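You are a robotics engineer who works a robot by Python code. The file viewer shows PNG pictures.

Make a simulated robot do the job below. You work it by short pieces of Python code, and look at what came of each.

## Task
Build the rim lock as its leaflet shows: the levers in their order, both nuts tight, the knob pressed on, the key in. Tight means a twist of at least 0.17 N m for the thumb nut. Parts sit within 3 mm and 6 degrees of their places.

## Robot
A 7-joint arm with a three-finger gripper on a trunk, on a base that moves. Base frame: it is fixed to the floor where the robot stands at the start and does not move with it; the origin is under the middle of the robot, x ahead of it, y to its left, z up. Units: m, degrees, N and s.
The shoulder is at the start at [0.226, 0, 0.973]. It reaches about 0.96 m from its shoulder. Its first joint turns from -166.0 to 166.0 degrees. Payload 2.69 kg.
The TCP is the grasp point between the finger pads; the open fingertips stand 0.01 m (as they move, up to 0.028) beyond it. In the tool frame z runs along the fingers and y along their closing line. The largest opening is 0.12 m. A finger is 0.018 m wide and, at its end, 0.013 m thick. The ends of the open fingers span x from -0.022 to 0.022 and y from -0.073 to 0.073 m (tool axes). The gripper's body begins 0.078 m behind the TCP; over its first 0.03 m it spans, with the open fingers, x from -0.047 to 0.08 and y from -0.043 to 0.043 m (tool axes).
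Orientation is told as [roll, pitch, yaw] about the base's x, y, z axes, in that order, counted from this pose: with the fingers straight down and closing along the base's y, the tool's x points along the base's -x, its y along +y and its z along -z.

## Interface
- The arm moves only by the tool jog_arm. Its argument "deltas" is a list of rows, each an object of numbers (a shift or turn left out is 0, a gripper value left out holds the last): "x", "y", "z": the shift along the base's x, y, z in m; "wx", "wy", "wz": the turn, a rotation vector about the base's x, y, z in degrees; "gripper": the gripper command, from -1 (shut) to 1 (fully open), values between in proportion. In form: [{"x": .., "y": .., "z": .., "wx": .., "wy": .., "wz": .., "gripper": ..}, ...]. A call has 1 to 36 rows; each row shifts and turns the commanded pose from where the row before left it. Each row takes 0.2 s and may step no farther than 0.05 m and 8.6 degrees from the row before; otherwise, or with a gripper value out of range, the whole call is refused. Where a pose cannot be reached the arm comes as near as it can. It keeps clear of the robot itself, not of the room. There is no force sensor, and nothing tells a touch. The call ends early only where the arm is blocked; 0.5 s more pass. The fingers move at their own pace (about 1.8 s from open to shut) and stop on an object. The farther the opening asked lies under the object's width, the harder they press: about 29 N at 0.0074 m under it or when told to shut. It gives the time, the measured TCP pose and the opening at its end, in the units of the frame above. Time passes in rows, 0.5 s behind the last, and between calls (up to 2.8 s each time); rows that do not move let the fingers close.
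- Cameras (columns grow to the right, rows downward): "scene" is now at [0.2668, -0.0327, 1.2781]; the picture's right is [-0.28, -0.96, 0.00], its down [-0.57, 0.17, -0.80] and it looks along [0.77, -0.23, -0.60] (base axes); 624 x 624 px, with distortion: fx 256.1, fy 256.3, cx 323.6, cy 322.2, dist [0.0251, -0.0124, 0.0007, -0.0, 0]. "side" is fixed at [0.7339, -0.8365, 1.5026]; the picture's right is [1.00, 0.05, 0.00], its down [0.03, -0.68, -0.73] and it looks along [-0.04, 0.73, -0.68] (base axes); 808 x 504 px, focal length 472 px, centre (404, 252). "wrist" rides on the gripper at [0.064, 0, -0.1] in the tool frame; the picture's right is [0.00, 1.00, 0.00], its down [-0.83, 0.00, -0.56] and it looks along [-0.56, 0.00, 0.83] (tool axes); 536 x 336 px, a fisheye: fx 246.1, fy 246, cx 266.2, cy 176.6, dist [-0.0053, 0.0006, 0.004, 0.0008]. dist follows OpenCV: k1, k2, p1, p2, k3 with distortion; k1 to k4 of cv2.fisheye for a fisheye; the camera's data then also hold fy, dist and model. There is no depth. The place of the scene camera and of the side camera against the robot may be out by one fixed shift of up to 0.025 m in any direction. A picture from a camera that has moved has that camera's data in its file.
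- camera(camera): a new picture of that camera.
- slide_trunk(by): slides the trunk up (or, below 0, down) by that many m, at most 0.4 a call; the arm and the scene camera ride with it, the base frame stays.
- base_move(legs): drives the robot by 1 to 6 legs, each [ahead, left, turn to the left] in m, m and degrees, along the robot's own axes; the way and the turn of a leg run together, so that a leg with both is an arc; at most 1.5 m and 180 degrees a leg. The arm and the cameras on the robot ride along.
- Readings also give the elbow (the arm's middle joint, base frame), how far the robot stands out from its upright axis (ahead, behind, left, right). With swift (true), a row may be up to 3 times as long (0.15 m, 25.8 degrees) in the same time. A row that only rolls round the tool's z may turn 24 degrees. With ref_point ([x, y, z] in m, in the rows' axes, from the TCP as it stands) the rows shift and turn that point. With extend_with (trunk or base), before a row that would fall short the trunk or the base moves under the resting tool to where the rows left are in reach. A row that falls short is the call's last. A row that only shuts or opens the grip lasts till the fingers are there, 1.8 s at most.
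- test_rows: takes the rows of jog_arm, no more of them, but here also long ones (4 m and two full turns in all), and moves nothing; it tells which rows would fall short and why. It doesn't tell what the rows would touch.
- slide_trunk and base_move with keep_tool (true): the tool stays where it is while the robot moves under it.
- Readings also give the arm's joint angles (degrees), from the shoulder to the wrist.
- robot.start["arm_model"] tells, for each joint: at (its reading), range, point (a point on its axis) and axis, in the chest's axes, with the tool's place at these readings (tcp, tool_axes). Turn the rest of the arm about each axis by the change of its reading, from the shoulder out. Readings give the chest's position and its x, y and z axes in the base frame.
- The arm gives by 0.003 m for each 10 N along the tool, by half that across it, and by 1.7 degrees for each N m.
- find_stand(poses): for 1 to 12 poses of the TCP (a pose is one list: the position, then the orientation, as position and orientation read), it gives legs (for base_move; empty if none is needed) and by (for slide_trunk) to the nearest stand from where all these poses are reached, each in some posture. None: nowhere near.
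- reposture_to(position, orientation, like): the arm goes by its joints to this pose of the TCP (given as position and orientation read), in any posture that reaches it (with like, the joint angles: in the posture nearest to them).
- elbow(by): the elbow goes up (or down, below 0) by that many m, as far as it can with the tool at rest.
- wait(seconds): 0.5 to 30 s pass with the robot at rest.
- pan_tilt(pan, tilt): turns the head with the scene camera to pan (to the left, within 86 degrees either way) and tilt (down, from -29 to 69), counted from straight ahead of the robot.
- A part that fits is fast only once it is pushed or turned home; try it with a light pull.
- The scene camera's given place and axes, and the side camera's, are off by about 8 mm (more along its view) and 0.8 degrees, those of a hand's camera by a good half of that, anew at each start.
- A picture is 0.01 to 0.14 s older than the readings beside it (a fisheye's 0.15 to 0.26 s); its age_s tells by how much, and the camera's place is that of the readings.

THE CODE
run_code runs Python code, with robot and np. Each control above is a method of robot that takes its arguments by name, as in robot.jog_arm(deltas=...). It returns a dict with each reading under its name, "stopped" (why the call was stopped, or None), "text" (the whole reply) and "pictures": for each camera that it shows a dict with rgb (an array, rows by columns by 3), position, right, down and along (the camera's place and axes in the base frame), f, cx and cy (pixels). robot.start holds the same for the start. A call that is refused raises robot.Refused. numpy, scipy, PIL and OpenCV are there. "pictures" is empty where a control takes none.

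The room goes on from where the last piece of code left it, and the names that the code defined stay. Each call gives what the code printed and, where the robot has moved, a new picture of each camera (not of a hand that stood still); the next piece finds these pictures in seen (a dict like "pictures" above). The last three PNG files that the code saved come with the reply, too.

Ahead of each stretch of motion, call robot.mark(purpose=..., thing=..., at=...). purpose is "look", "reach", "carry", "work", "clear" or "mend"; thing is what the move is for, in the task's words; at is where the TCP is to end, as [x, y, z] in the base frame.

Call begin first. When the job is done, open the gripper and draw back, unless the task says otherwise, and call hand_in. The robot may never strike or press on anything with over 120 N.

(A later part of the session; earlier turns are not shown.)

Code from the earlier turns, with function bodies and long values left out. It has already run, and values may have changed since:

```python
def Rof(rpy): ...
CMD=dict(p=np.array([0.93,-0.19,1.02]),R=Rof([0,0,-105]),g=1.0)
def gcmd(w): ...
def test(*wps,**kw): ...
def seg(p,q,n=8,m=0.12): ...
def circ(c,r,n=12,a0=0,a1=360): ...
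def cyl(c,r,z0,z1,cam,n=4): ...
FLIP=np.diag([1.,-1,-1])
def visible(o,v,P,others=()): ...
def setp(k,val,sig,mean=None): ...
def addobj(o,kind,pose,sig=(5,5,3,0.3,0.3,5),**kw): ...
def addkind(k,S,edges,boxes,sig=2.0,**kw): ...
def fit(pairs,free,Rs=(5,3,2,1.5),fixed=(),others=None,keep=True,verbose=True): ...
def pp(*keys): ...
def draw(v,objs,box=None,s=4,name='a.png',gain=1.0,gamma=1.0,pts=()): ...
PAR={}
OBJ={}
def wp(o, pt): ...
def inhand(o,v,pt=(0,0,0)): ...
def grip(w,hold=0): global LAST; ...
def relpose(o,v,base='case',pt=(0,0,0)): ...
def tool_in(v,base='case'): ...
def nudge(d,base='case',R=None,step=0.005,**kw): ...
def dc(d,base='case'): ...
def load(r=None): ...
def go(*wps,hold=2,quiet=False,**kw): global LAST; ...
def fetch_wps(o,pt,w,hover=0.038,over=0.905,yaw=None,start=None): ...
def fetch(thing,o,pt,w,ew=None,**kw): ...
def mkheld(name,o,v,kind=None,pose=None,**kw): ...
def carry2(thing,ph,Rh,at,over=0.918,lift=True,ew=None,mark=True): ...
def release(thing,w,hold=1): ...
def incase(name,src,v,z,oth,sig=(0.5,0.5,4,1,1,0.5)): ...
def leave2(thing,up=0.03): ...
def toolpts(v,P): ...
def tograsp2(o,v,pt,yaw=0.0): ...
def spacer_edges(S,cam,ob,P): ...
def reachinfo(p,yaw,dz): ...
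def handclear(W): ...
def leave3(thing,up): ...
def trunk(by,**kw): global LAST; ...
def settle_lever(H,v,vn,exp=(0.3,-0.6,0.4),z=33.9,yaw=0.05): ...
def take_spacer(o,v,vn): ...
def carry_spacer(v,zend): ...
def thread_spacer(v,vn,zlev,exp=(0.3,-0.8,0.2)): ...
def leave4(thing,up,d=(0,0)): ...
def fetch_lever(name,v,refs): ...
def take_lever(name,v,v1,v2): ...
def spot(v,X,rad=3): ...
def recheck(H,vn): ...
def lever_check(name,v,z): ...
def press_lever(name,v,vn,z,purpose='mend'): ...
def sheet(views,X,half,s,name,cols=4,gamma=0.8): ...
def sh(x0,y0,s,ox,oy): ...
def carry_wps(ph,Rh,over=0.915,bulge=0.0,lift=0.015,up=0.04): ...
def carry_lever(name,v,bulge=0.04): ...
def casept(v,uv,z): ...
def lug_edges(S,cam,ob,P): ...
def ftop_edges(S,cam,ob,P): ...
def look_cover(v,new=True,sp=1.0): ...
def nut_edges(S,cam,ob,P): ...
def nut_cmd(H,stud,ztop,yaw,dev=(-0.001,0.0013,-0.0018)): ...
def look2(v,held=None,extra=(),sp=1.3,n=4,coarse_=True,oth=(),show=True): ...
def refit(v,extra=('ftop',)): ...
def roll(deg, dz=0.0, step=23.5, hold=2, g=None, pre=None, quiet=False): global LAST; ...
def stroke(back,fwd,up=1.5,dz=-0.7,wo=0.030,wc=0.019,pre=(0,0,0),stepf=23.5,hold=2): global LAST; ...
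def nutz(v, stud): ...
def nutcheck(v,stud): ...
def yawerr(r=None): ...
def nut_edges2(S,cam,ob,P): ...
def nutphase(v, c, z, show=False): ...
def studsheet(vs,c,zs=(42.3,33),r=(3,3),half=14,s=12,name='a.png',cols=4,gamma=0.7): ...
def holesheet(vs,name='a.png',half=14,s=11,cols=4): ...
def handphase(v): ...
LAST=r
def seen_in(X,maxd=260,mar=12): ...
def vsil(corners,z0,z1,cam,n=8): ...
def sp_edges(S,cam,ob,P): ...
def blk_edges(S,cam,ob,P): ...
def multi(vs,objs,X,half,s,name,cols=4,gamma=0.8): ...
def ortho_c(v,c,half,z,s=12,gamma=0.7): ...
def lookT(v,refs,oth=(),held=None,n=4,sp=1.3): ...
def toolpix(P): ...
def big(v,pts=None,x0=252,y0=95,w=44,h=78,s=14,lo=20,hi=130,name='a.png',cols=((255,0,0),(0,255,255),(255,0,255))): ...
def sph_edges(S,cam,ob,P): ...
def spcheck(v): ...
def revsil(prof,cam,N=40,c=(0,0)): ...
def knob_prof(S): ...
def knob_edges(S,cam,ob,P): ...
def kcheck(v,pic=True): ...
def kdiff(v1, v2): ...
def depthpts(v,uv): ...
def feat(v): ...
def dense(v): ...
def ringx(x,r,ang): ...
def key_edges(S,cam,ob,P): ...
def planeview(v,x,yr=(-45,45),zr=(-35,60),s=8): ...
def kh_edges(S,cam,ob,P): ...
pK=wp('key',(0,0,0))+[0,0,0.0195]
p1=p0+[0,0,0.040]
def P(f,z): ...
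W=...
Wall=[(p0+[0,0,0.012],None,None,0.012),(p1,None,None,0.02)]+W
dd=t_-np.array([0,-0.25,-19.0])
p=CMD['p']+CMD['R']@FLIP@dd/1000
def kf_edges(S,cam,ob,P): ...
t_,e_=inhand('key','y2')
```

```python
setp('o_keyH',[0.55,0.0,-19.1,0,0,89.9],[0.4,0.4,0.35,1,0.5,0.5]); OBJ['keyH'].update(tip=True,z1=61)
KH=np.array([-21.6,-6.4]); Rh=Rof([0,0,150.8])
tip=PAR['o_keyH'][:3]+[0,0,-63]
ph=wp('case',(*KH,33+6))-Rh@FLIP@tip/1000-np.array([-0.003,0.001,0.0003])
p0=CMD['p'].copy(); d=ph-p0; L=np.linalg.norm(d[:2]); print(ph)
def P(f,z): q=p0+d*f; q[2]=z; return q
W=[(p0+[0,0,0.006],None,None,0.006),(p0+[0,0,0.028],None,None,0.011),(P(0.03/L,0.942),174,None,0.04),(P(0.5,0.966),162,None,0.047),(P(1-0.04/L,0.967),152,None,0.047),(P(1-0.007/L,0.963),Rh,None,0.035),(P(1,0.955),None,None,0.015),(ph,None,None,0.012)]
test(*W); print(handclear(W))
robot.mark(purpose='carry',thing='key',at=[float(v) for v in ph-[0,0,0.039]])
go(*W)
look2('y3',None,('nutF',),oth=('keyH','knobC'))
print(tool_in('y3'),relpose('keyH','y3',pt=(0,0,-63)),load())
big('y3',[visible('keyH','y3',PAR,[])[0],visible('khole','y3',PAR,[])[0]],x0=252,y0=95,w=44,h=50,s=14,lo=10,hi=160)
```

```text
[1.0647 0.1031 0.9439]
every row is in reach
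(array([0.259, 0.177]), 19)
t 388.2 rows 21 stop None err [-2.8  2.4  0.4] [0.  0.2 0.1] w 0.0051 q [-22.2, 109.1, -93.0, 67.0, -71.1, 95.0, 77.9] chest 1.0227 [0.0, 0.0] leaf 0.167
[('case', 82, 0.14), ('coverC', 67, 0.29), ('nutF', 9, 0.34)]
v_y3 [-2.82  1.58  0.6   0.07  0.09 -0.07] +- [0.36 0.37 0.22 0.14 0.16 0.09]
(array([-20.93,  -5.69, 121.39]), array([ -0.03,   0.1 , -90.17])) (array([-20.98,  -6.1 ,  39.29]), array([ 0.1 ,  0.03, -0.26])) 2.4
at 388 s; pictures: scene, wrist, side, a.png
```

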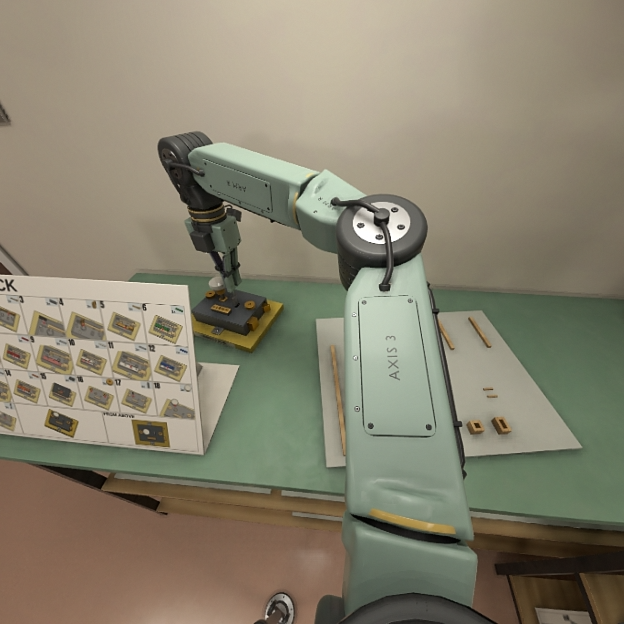

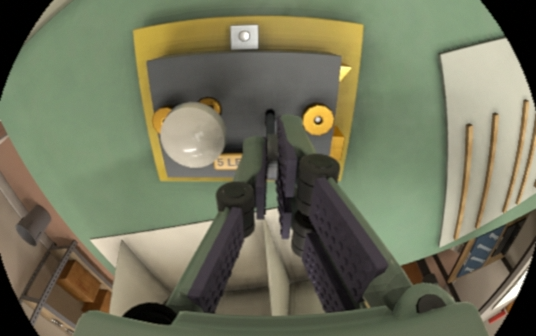

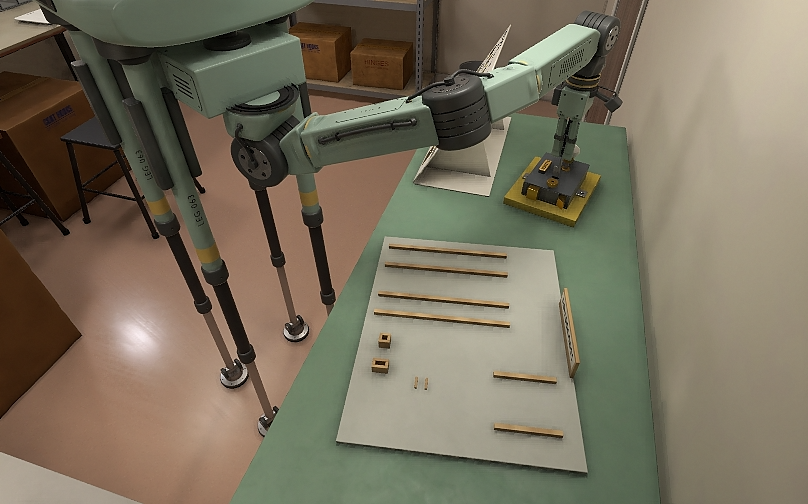

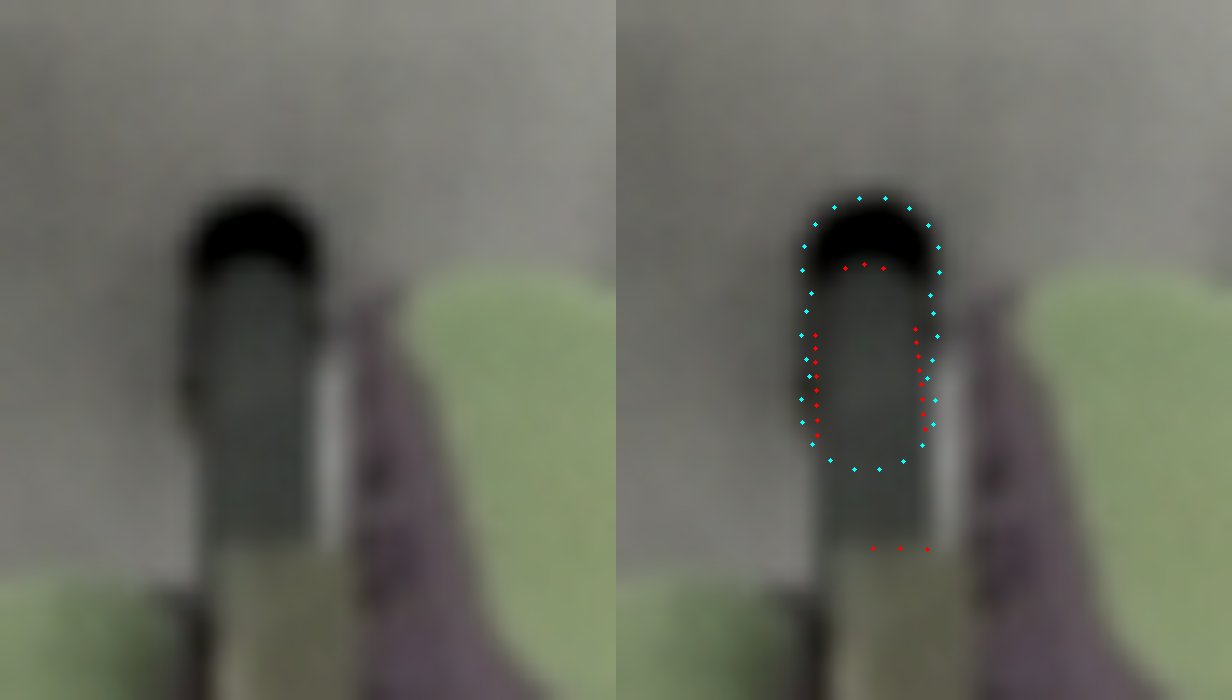

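```python
fit([('keyH','y3')],['o_keyH'],Rs=(1.5,1.2,1.2),others={'y3':[]},keep=False); pp('o_keyH'); X,e=relpose('keyH','y3',pt=(0,0,-63)); print(X,e)
assert np.abs(X[:2]-KH).max()<1.0 and np.abs(e).max()<1.2
dd=KH-X[:2]; p1=CMD['p']+dc((dd[0],dd[1],-3.5)); go((p1,None,None,0.004),(p1+[0,0,-0.0085],None,None,0.003))
KHELD=PAR['o_keyH'].copy()
def ycheck(v):
    look2(v,None,('nutF',),oth=('keyH','knobC'),show=False); PAR['o_keyH'][:]=KHELD
    print(v,'dev',PAR['v_'+v].round(2),'tip',relpose('keyH',v,pt=(0,0,-63)),'tool',tool_in(v)[0],'load',load(),'w',LAST['gripper_width'])
    big(v,[visible('keyH',v,PAR,[])[0],visible('khole',v,PAR,[])[0]],x0=252,y0=103,w=44,h=82,s=13,lo=10,hi=160)
ycheck('y4')
```

```text
keyH@y3 n25 med0.14 in0.92
o_keyH [  0.49  -0.22 -19.02  -0.59   0.4   89.9 ] +- [0.23 0.29 0.3  0.25 0.34 0.5 ]
[-21.64  -6.68  39.37] [-0.49  0.43 -0.27]
t 389.5 rows 6 stop None err [-3.7  2.9  6.1] [0.1 0.3 0.1] w 0.0051 q [-22.1, 108.6, -93.2, 67.4, -71.4, 94.5, 78.1] chest 1.022 [-0.001, -0.0001] leaf 0.164
y4 dev [-3.65  1.45  6.87  0.1   0.19 -0.02] tip (array([-22.15,  -5.61,  33.65]), array([-0.4 ,  0.46, -0.22])) tool [-21.41  -4.76 115.67] load 25.9 w 0.0051
at 390 s; pictures: scene, wrist, side, a.png
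```

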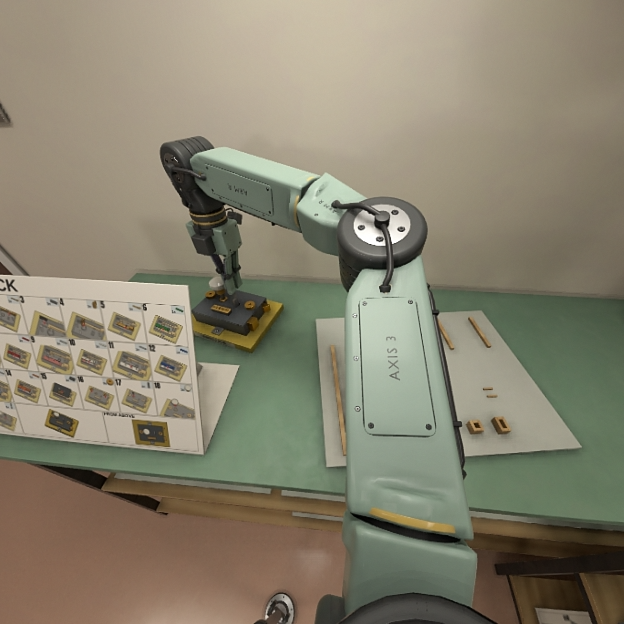

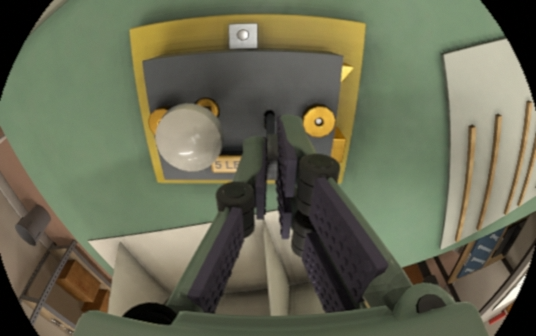

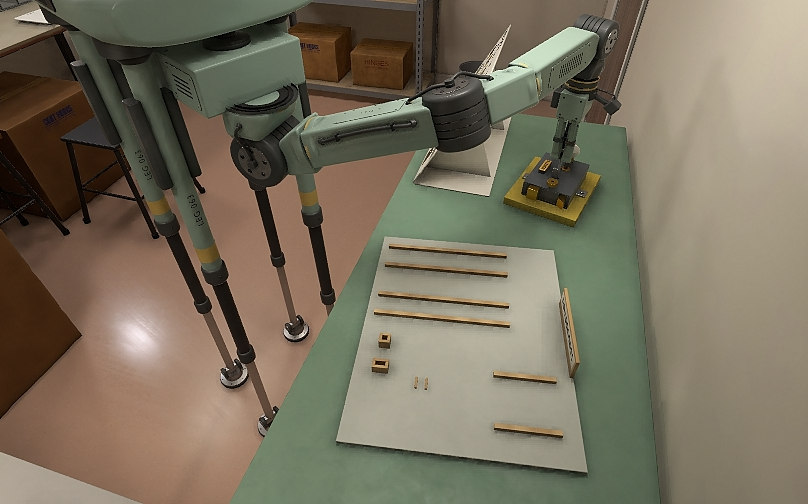

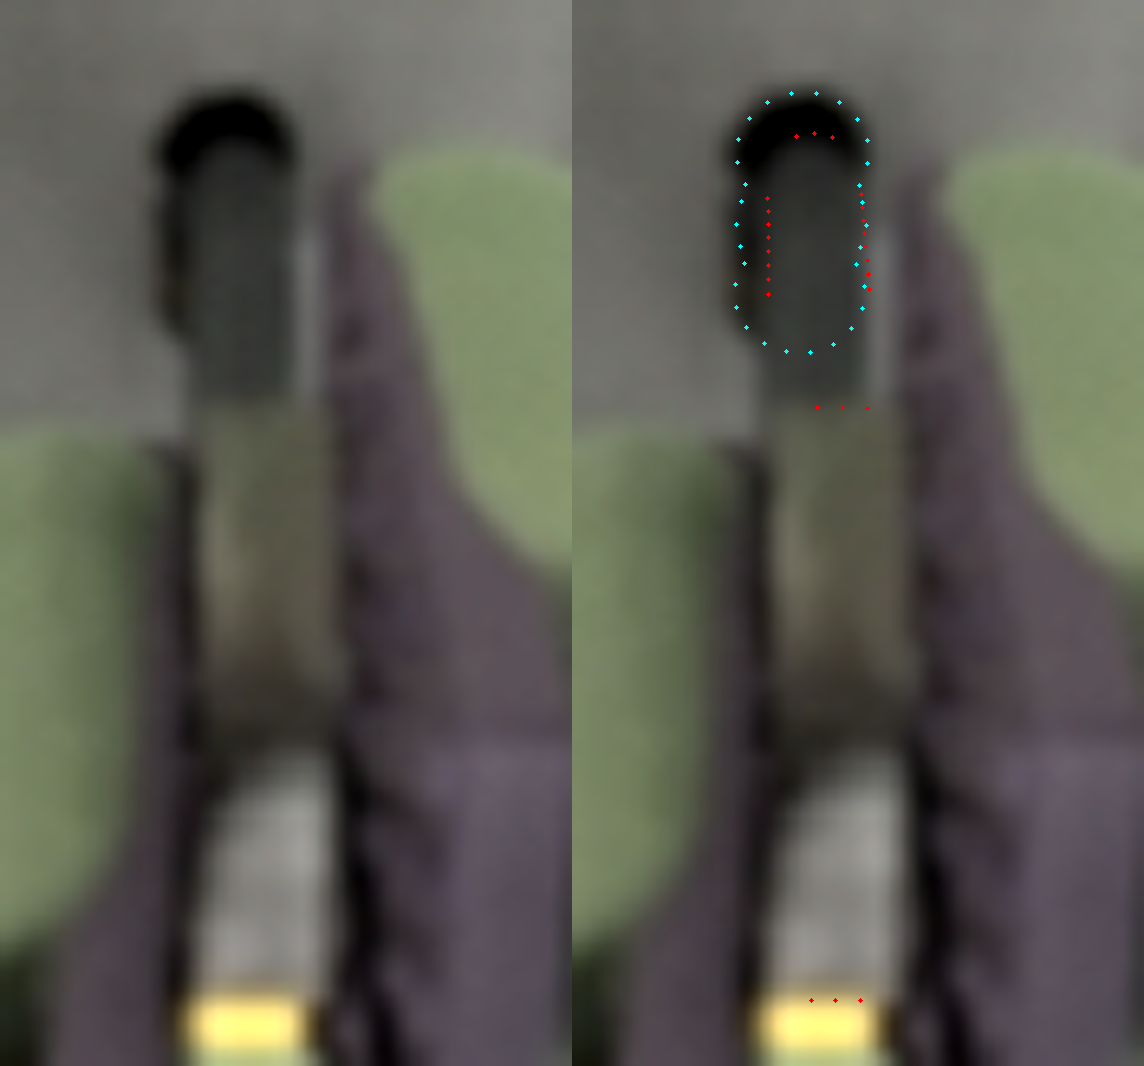

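```python
robot.mark(purpose='mend',thing='key',at=[float(v) for v in CMD['p']+[0,0,0.007]])
p1=CMD['p']+[0,0,0.0068]; go((p1,None,None,0.004),(p1+dc((0.6,-1.0,0)),None,None,0.002))
ycheck('y5')
```

```text
t 390.6 rows 5 stop None err [-3.7  1.7  0.1] [-0.1  0.   0.1] w 0.0051 q [-21.9, 108.7, -93.2, 67.7, -71.5, 94.2, 78.2] chest 1.0227 [0.0, 0.0] leaf 0.166
y5 dev [-3.2   0.42 -0.27  0.08  0.06 -0.03] tip (array([-22.17,  -7.68,  33.31]), array([-0.52,  0.41, -0.22])) tool [-21.5   -6.65 115.33] load 2.4 w 0.0051
at 391 s; pictures: scene, wrist, side, a.png
```

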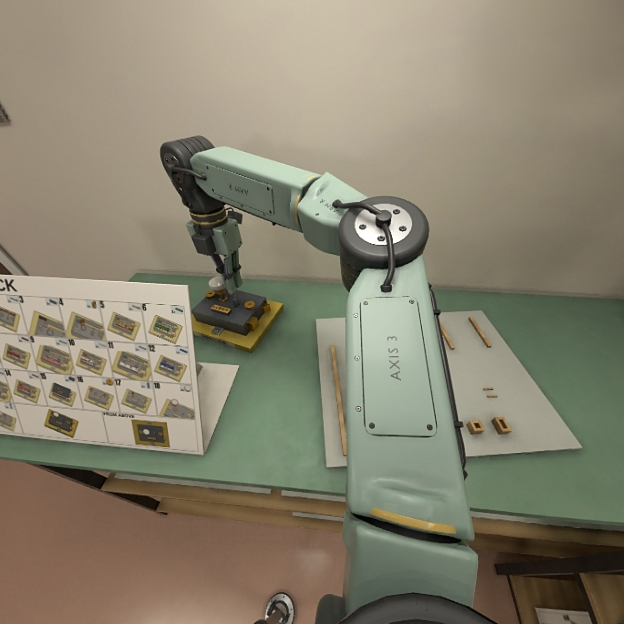

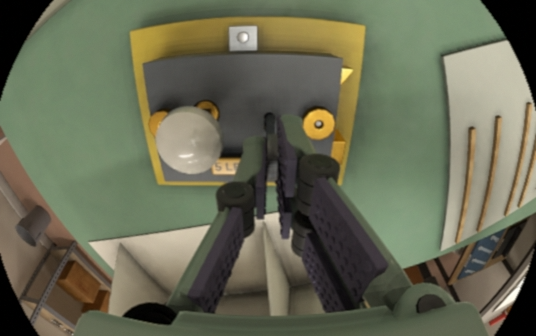

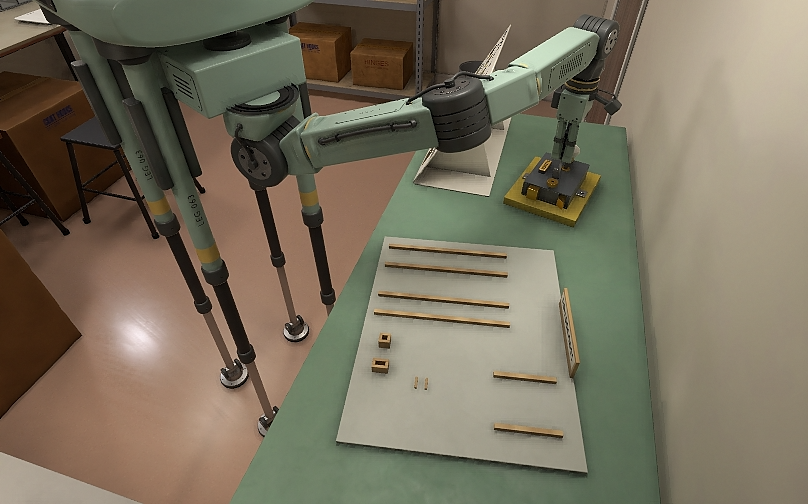

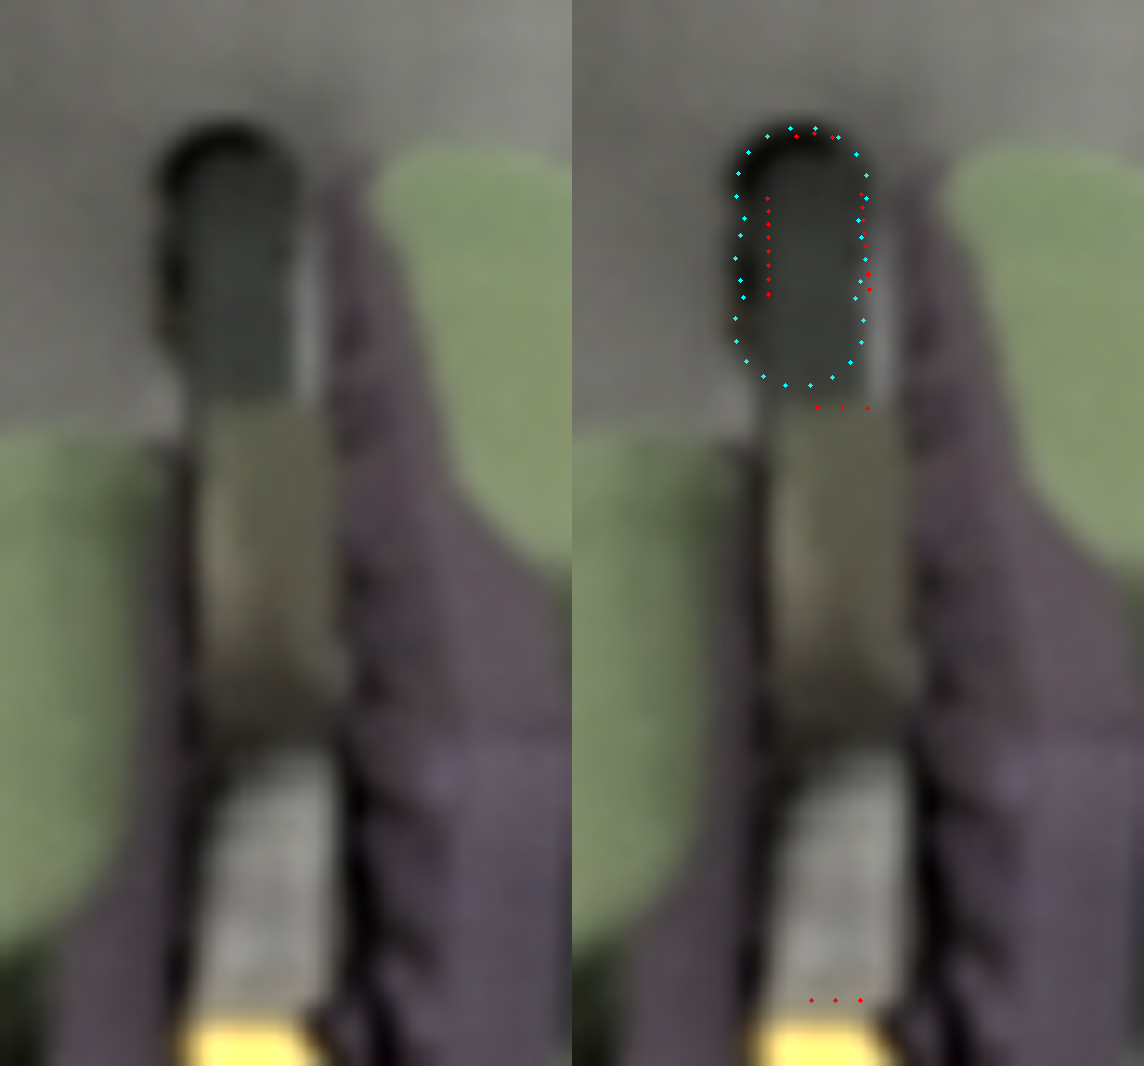

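```python
robot.mark(purpose='carry',thing='key',at=[float(v) for v in CMD['p']-[0,0,0.033]])
p1=CMD['p']+dc((0.45,0.35,-0.3)); go((p1,None,None,0.002),(p1-[0,0,0.0027],None,None,0.0014))
ycheck('y6')
```

```text
t 391.7 rows 5 stop None err [-4.5  3.   0.4] [-0.1  0.   0.1] w 0.0051 q [-22.0, 108.6, -93.3, 67.7, -71.6, 94.0, 78.3] chest 1.0227 [0.0, 0.0] leaf 0.165
y6 dev [-2.98  1.06  0.82  0.12  0.07 -0.  ] tip (array([-21.  ,  -7.16,  31.4 ]), array([-0.49,  0.37, -0.2 ])) tool [-20.38  -6.18 113.42] load 2.4 w 0.0051
at 392 s; pictures: scene, wrist, side, a.png
```

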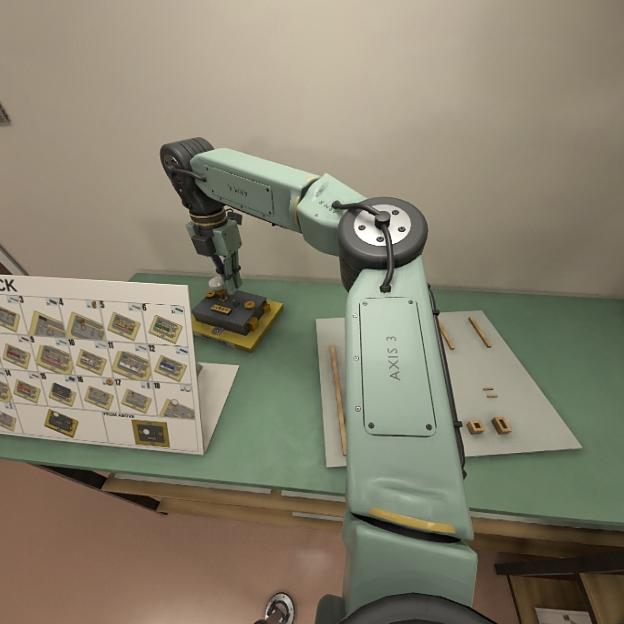

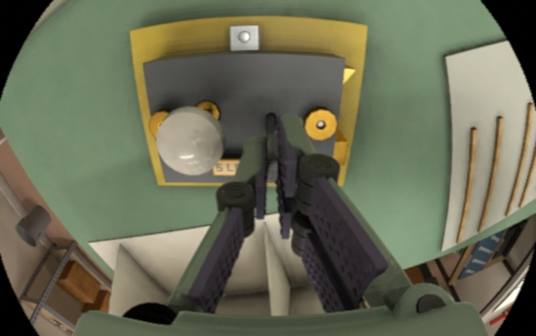

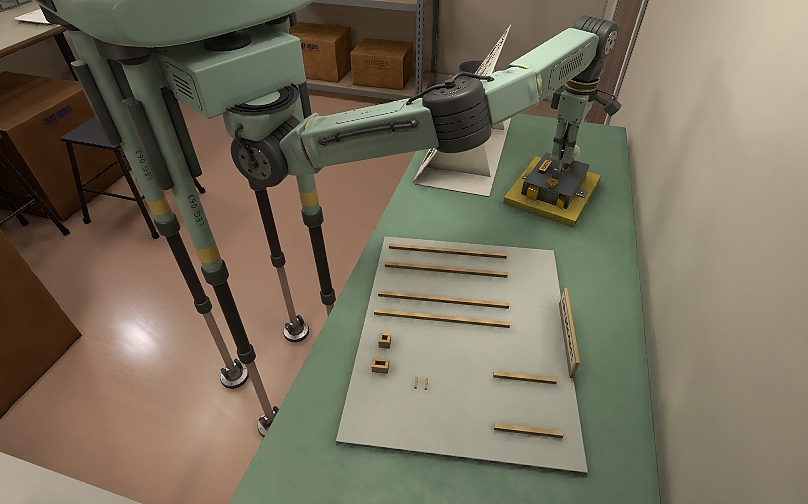

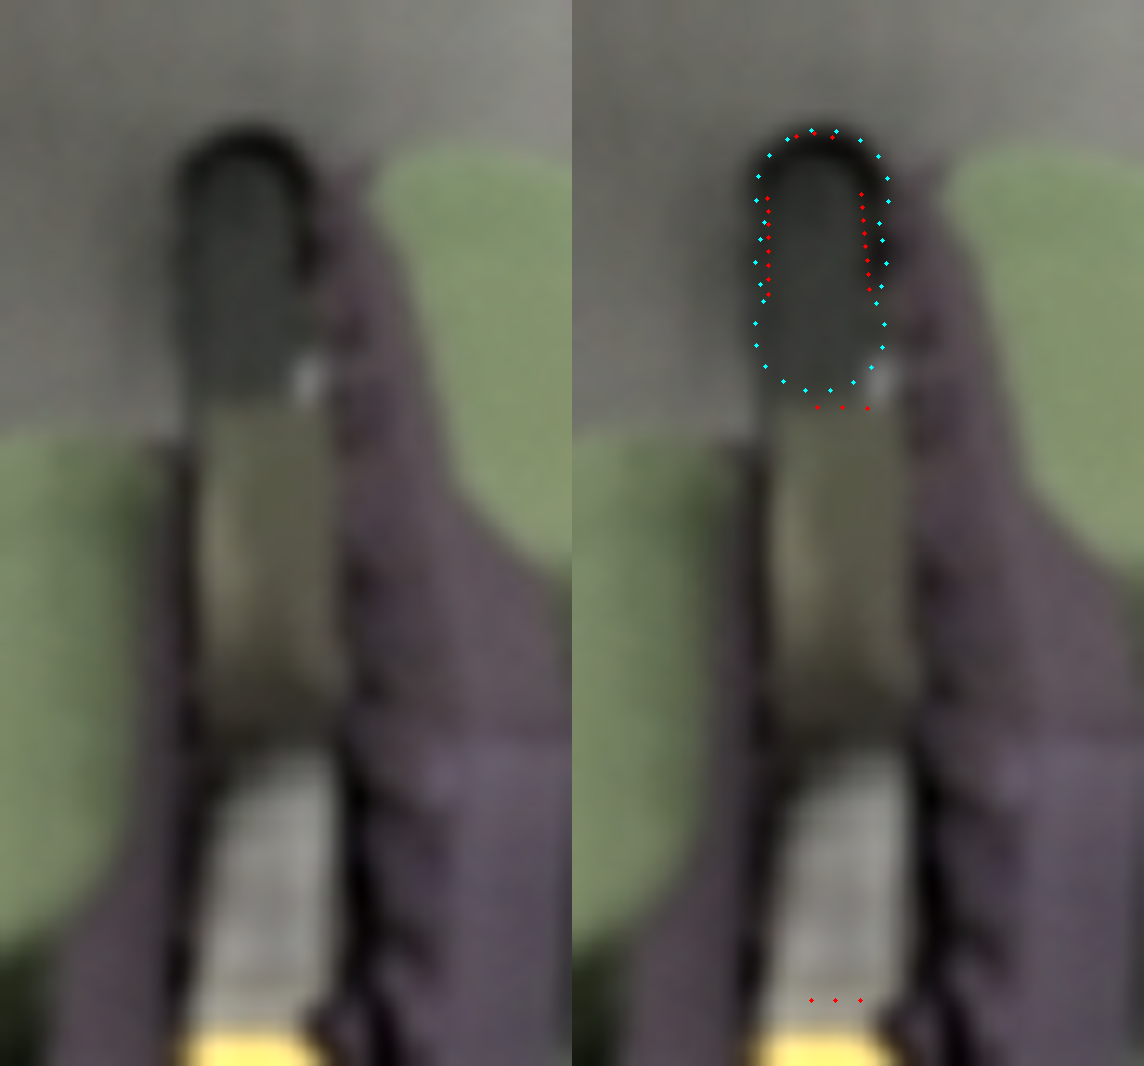

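```python
nudge((-0.65,0.1,-5),step=0.0025)
ycheck('y7')
```

```text
t 392.8 rows 5 stop None err [-4.8  2.6  0.4] [-0.1  0.   0.1] w 0.0051 q [-21.6, 108.2, -93.5, 68.5, -71.8, 93.5, 78.6] chest 1.0227 [0.0, 0.0] leaf 0.164
y7 dev [-3.52  0.99  0.36  0.12 -0.04 -0.02] tip (array([-21.91,  -6.78,  25.94]), array([-0.59,  0.32, -0.22])) tool [-21.36  -5.65 107.96] load 2.4 w 0.0051
at 393 s; pictures: scene, wrist, side, a.png
```

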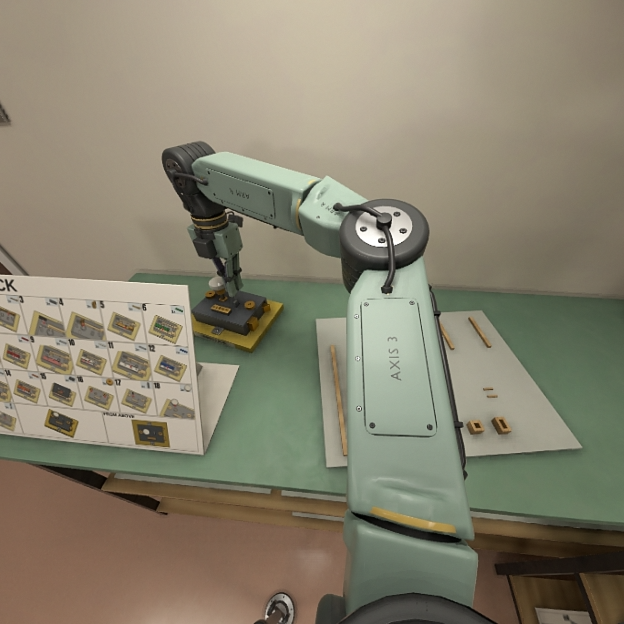

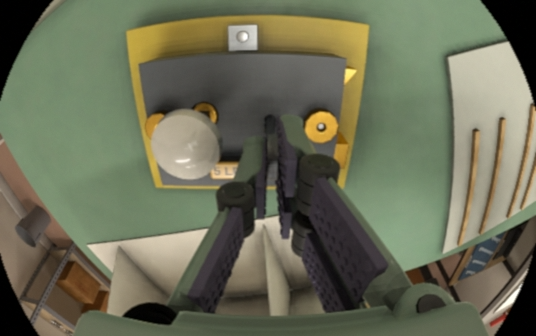

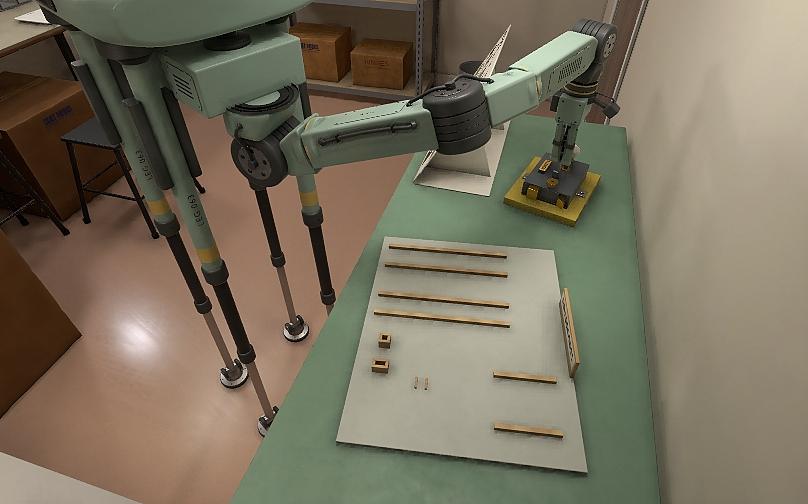

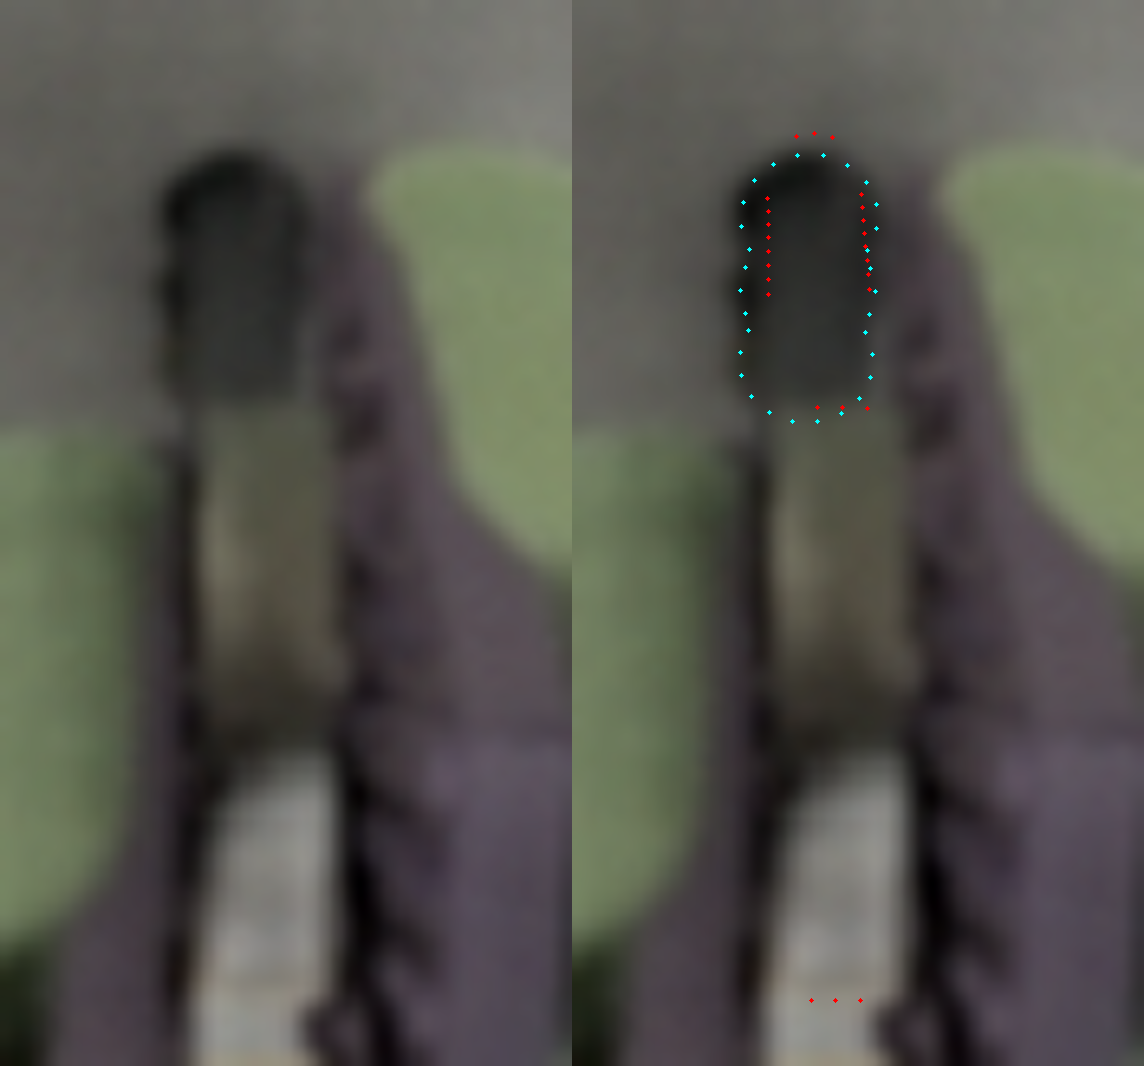

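```python
nudge((0.1,0.1,-13.8),step=0.0035)
ycheck('y8')
```

```text
t 394.1 rows 6 stop None err [-4.8  0.9  0.3] [-0.1  0.   0.1] w 0.0051 q [-21.3, 107.3, -94.0, 69.5, -72.4, 92.4, 79.0] chest 1.0227 [0.0, 0.0] leaf 0.161
y8 dev [-3.75 -0.11  0.41  0.18  0.01 -0.04] tip (array([-22.85,  -6.91,  12.19]), array([-0.52,  0.3 , -0.23])) tool [-22.33  -5.88  94.21] load 2.4 w 0.0051
at 394 s; pictures: scene, wrist, side, a.png
```

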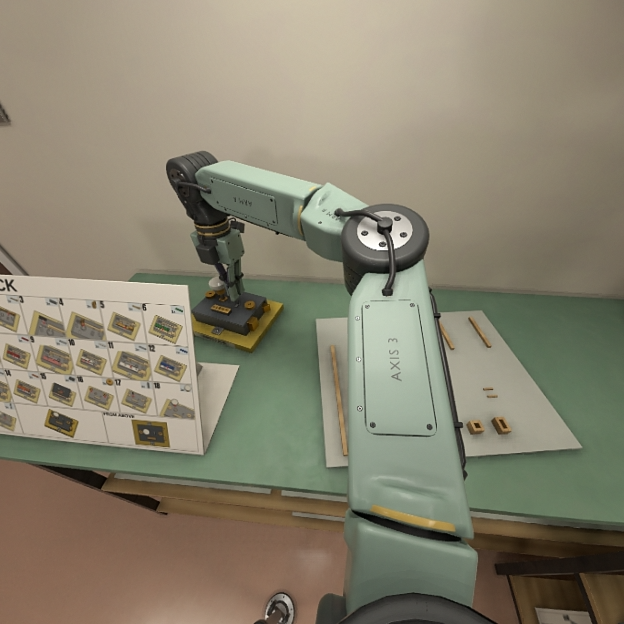

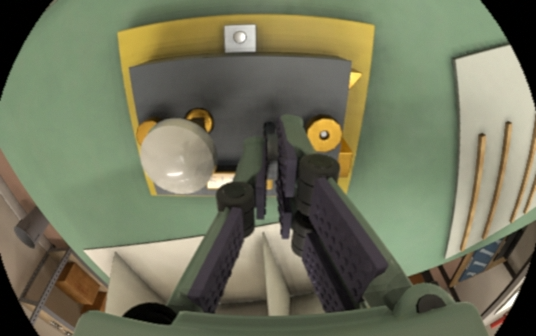

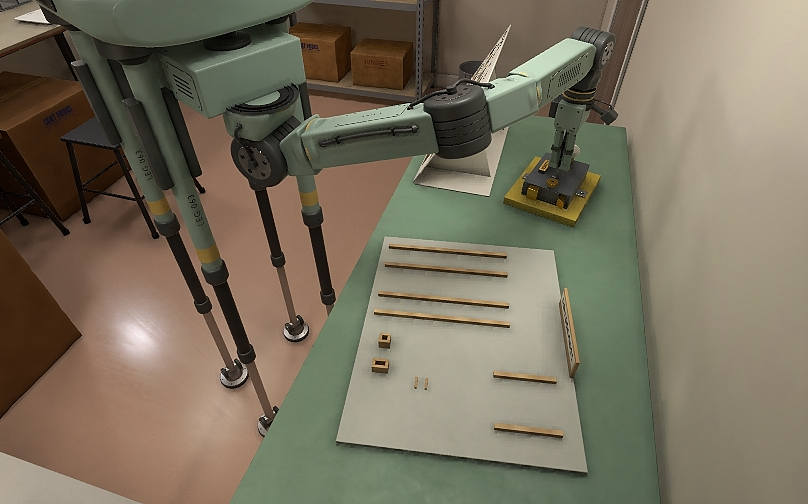

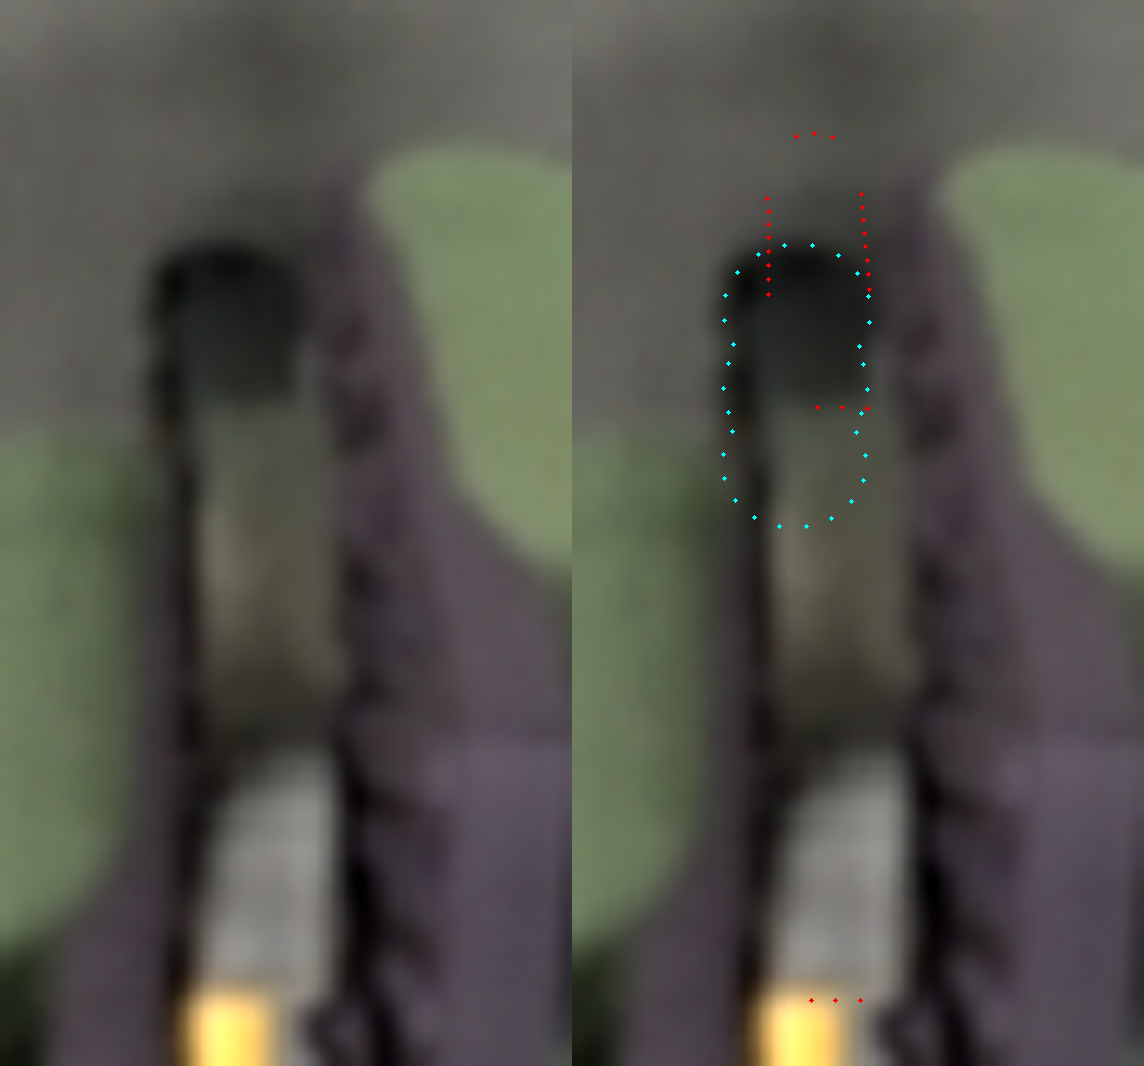

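```python
p1=CMD['p']+dc((0.6,0.35,-1.0)); go((p1,None,None,0.002),(p1-[0,0,0.005],None,None,0.0025))
ycheck('y9')
```

```text
t 395.2 rows 5 stop None err [-4.4  0.3 -0.7] [-0.1  0.   0.1] w 0.0051 q [-21.1, 106.9, -94.4, 69.9, -72.7, 91.8, 79.1] chest 1.0227 [0.0, 0.0] leaf 0.16
y9 dev [-3.38 -0.92 -0.29  0.28  0.08 -0.07] tip (array([-22.71,  -7.12,   5.49]), array([-0.4 ,  0.25, -0.26])) tool [-22.26  -6.25  87.52] load 2.4 w 0.0051
at 395 s; pictures: scene, wrist, side, a.png
```

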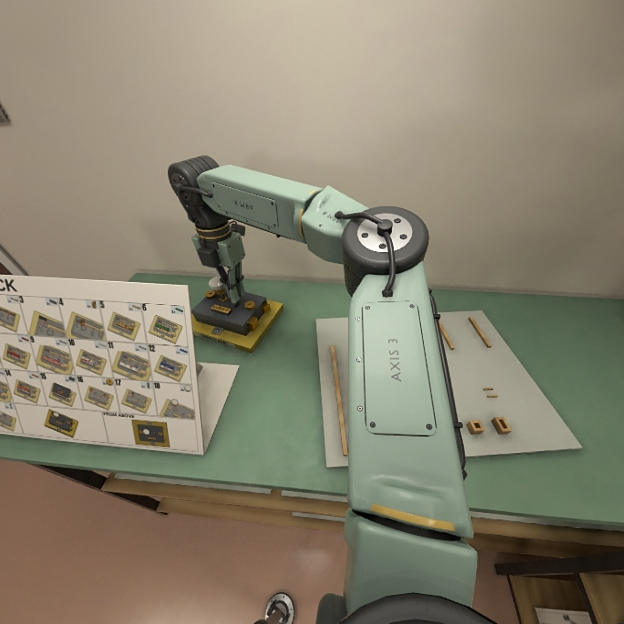

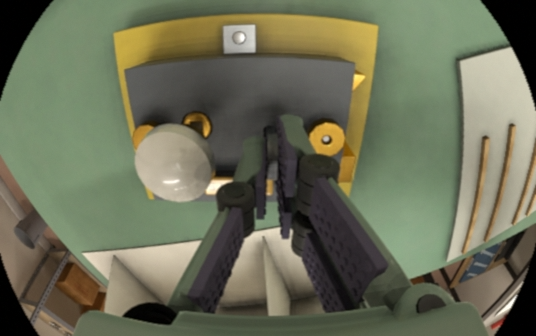

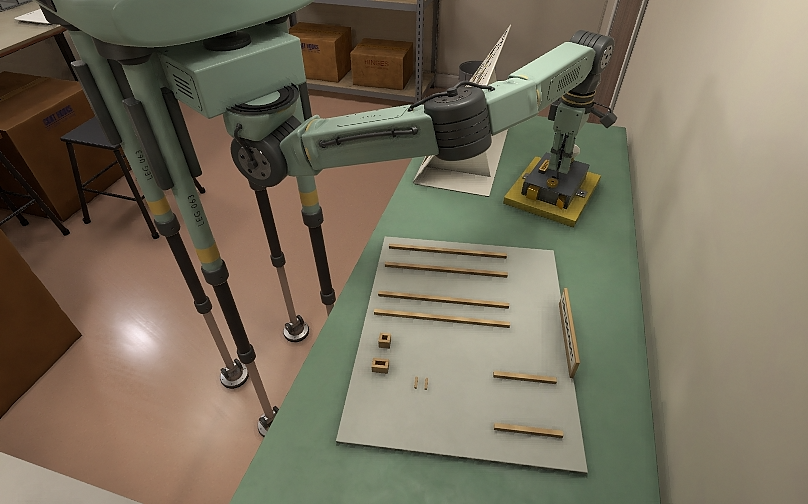

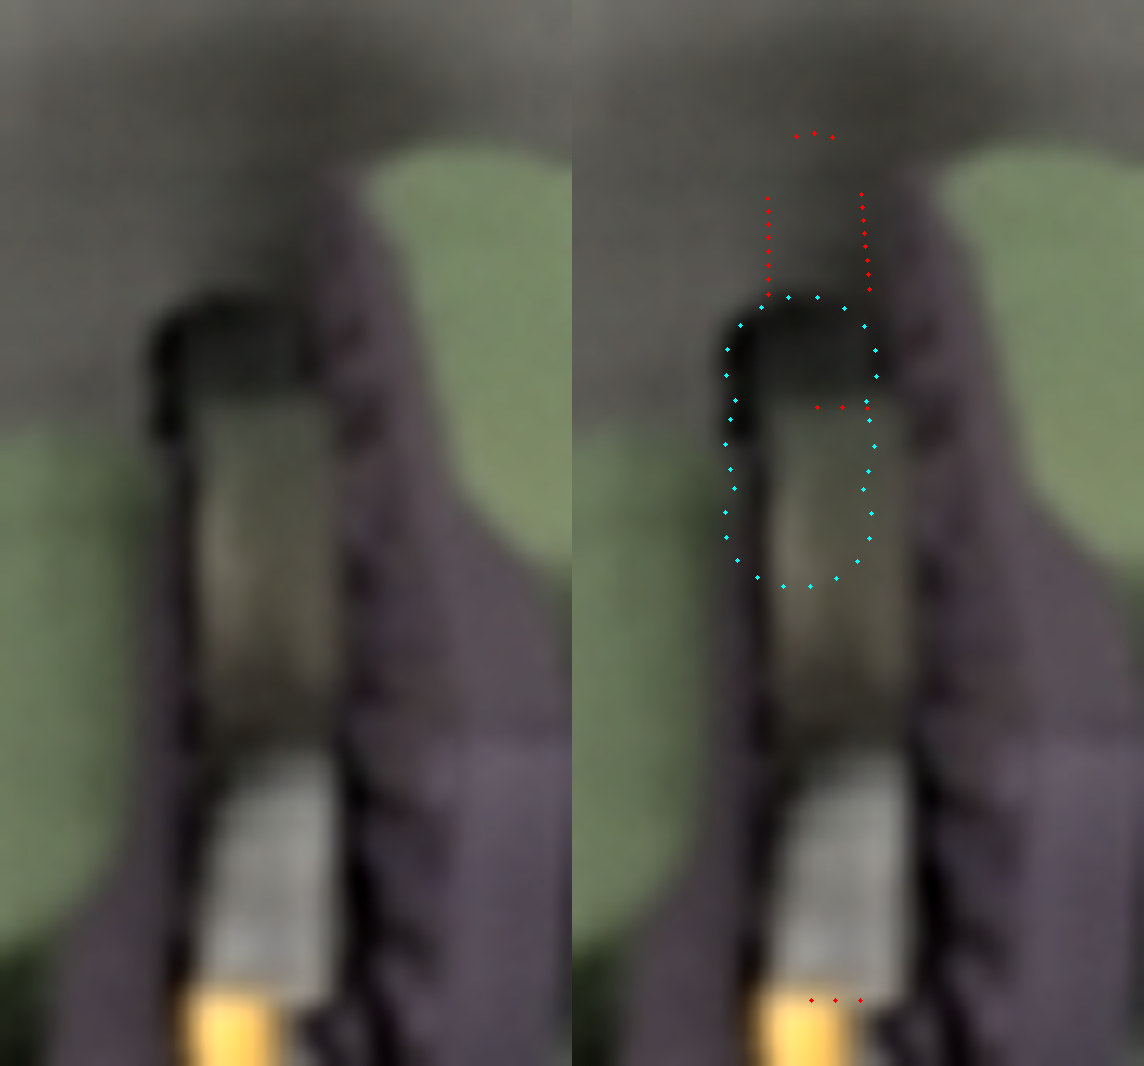

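```python
nudge((0.6,0.5,-7),step=0.0025)
ycheck('y10')
```

```text
t 396.3 rows 5 stop None err [-5.1  1.7  1.3] [-0.  -0.2  0.1] w 0.0051 q [-21.0, 106.6, -94.6, 70.5, -73.0, 91.2, 79.6] chest 1.0228 [-0.0002, 0.0] leaf 0.158
y10 dev [-3.89 -0.48  1.98  0.15 -0.1  -0.08] tip (array([-21.99,  -6.26,   0.76]), array([-0.62,  0.27, -0.28])) tool [-21.52  -5.09  82.78] load 7.1 w 0.0051
at 396 s; pictures: scene, wrist, side, a.png
```

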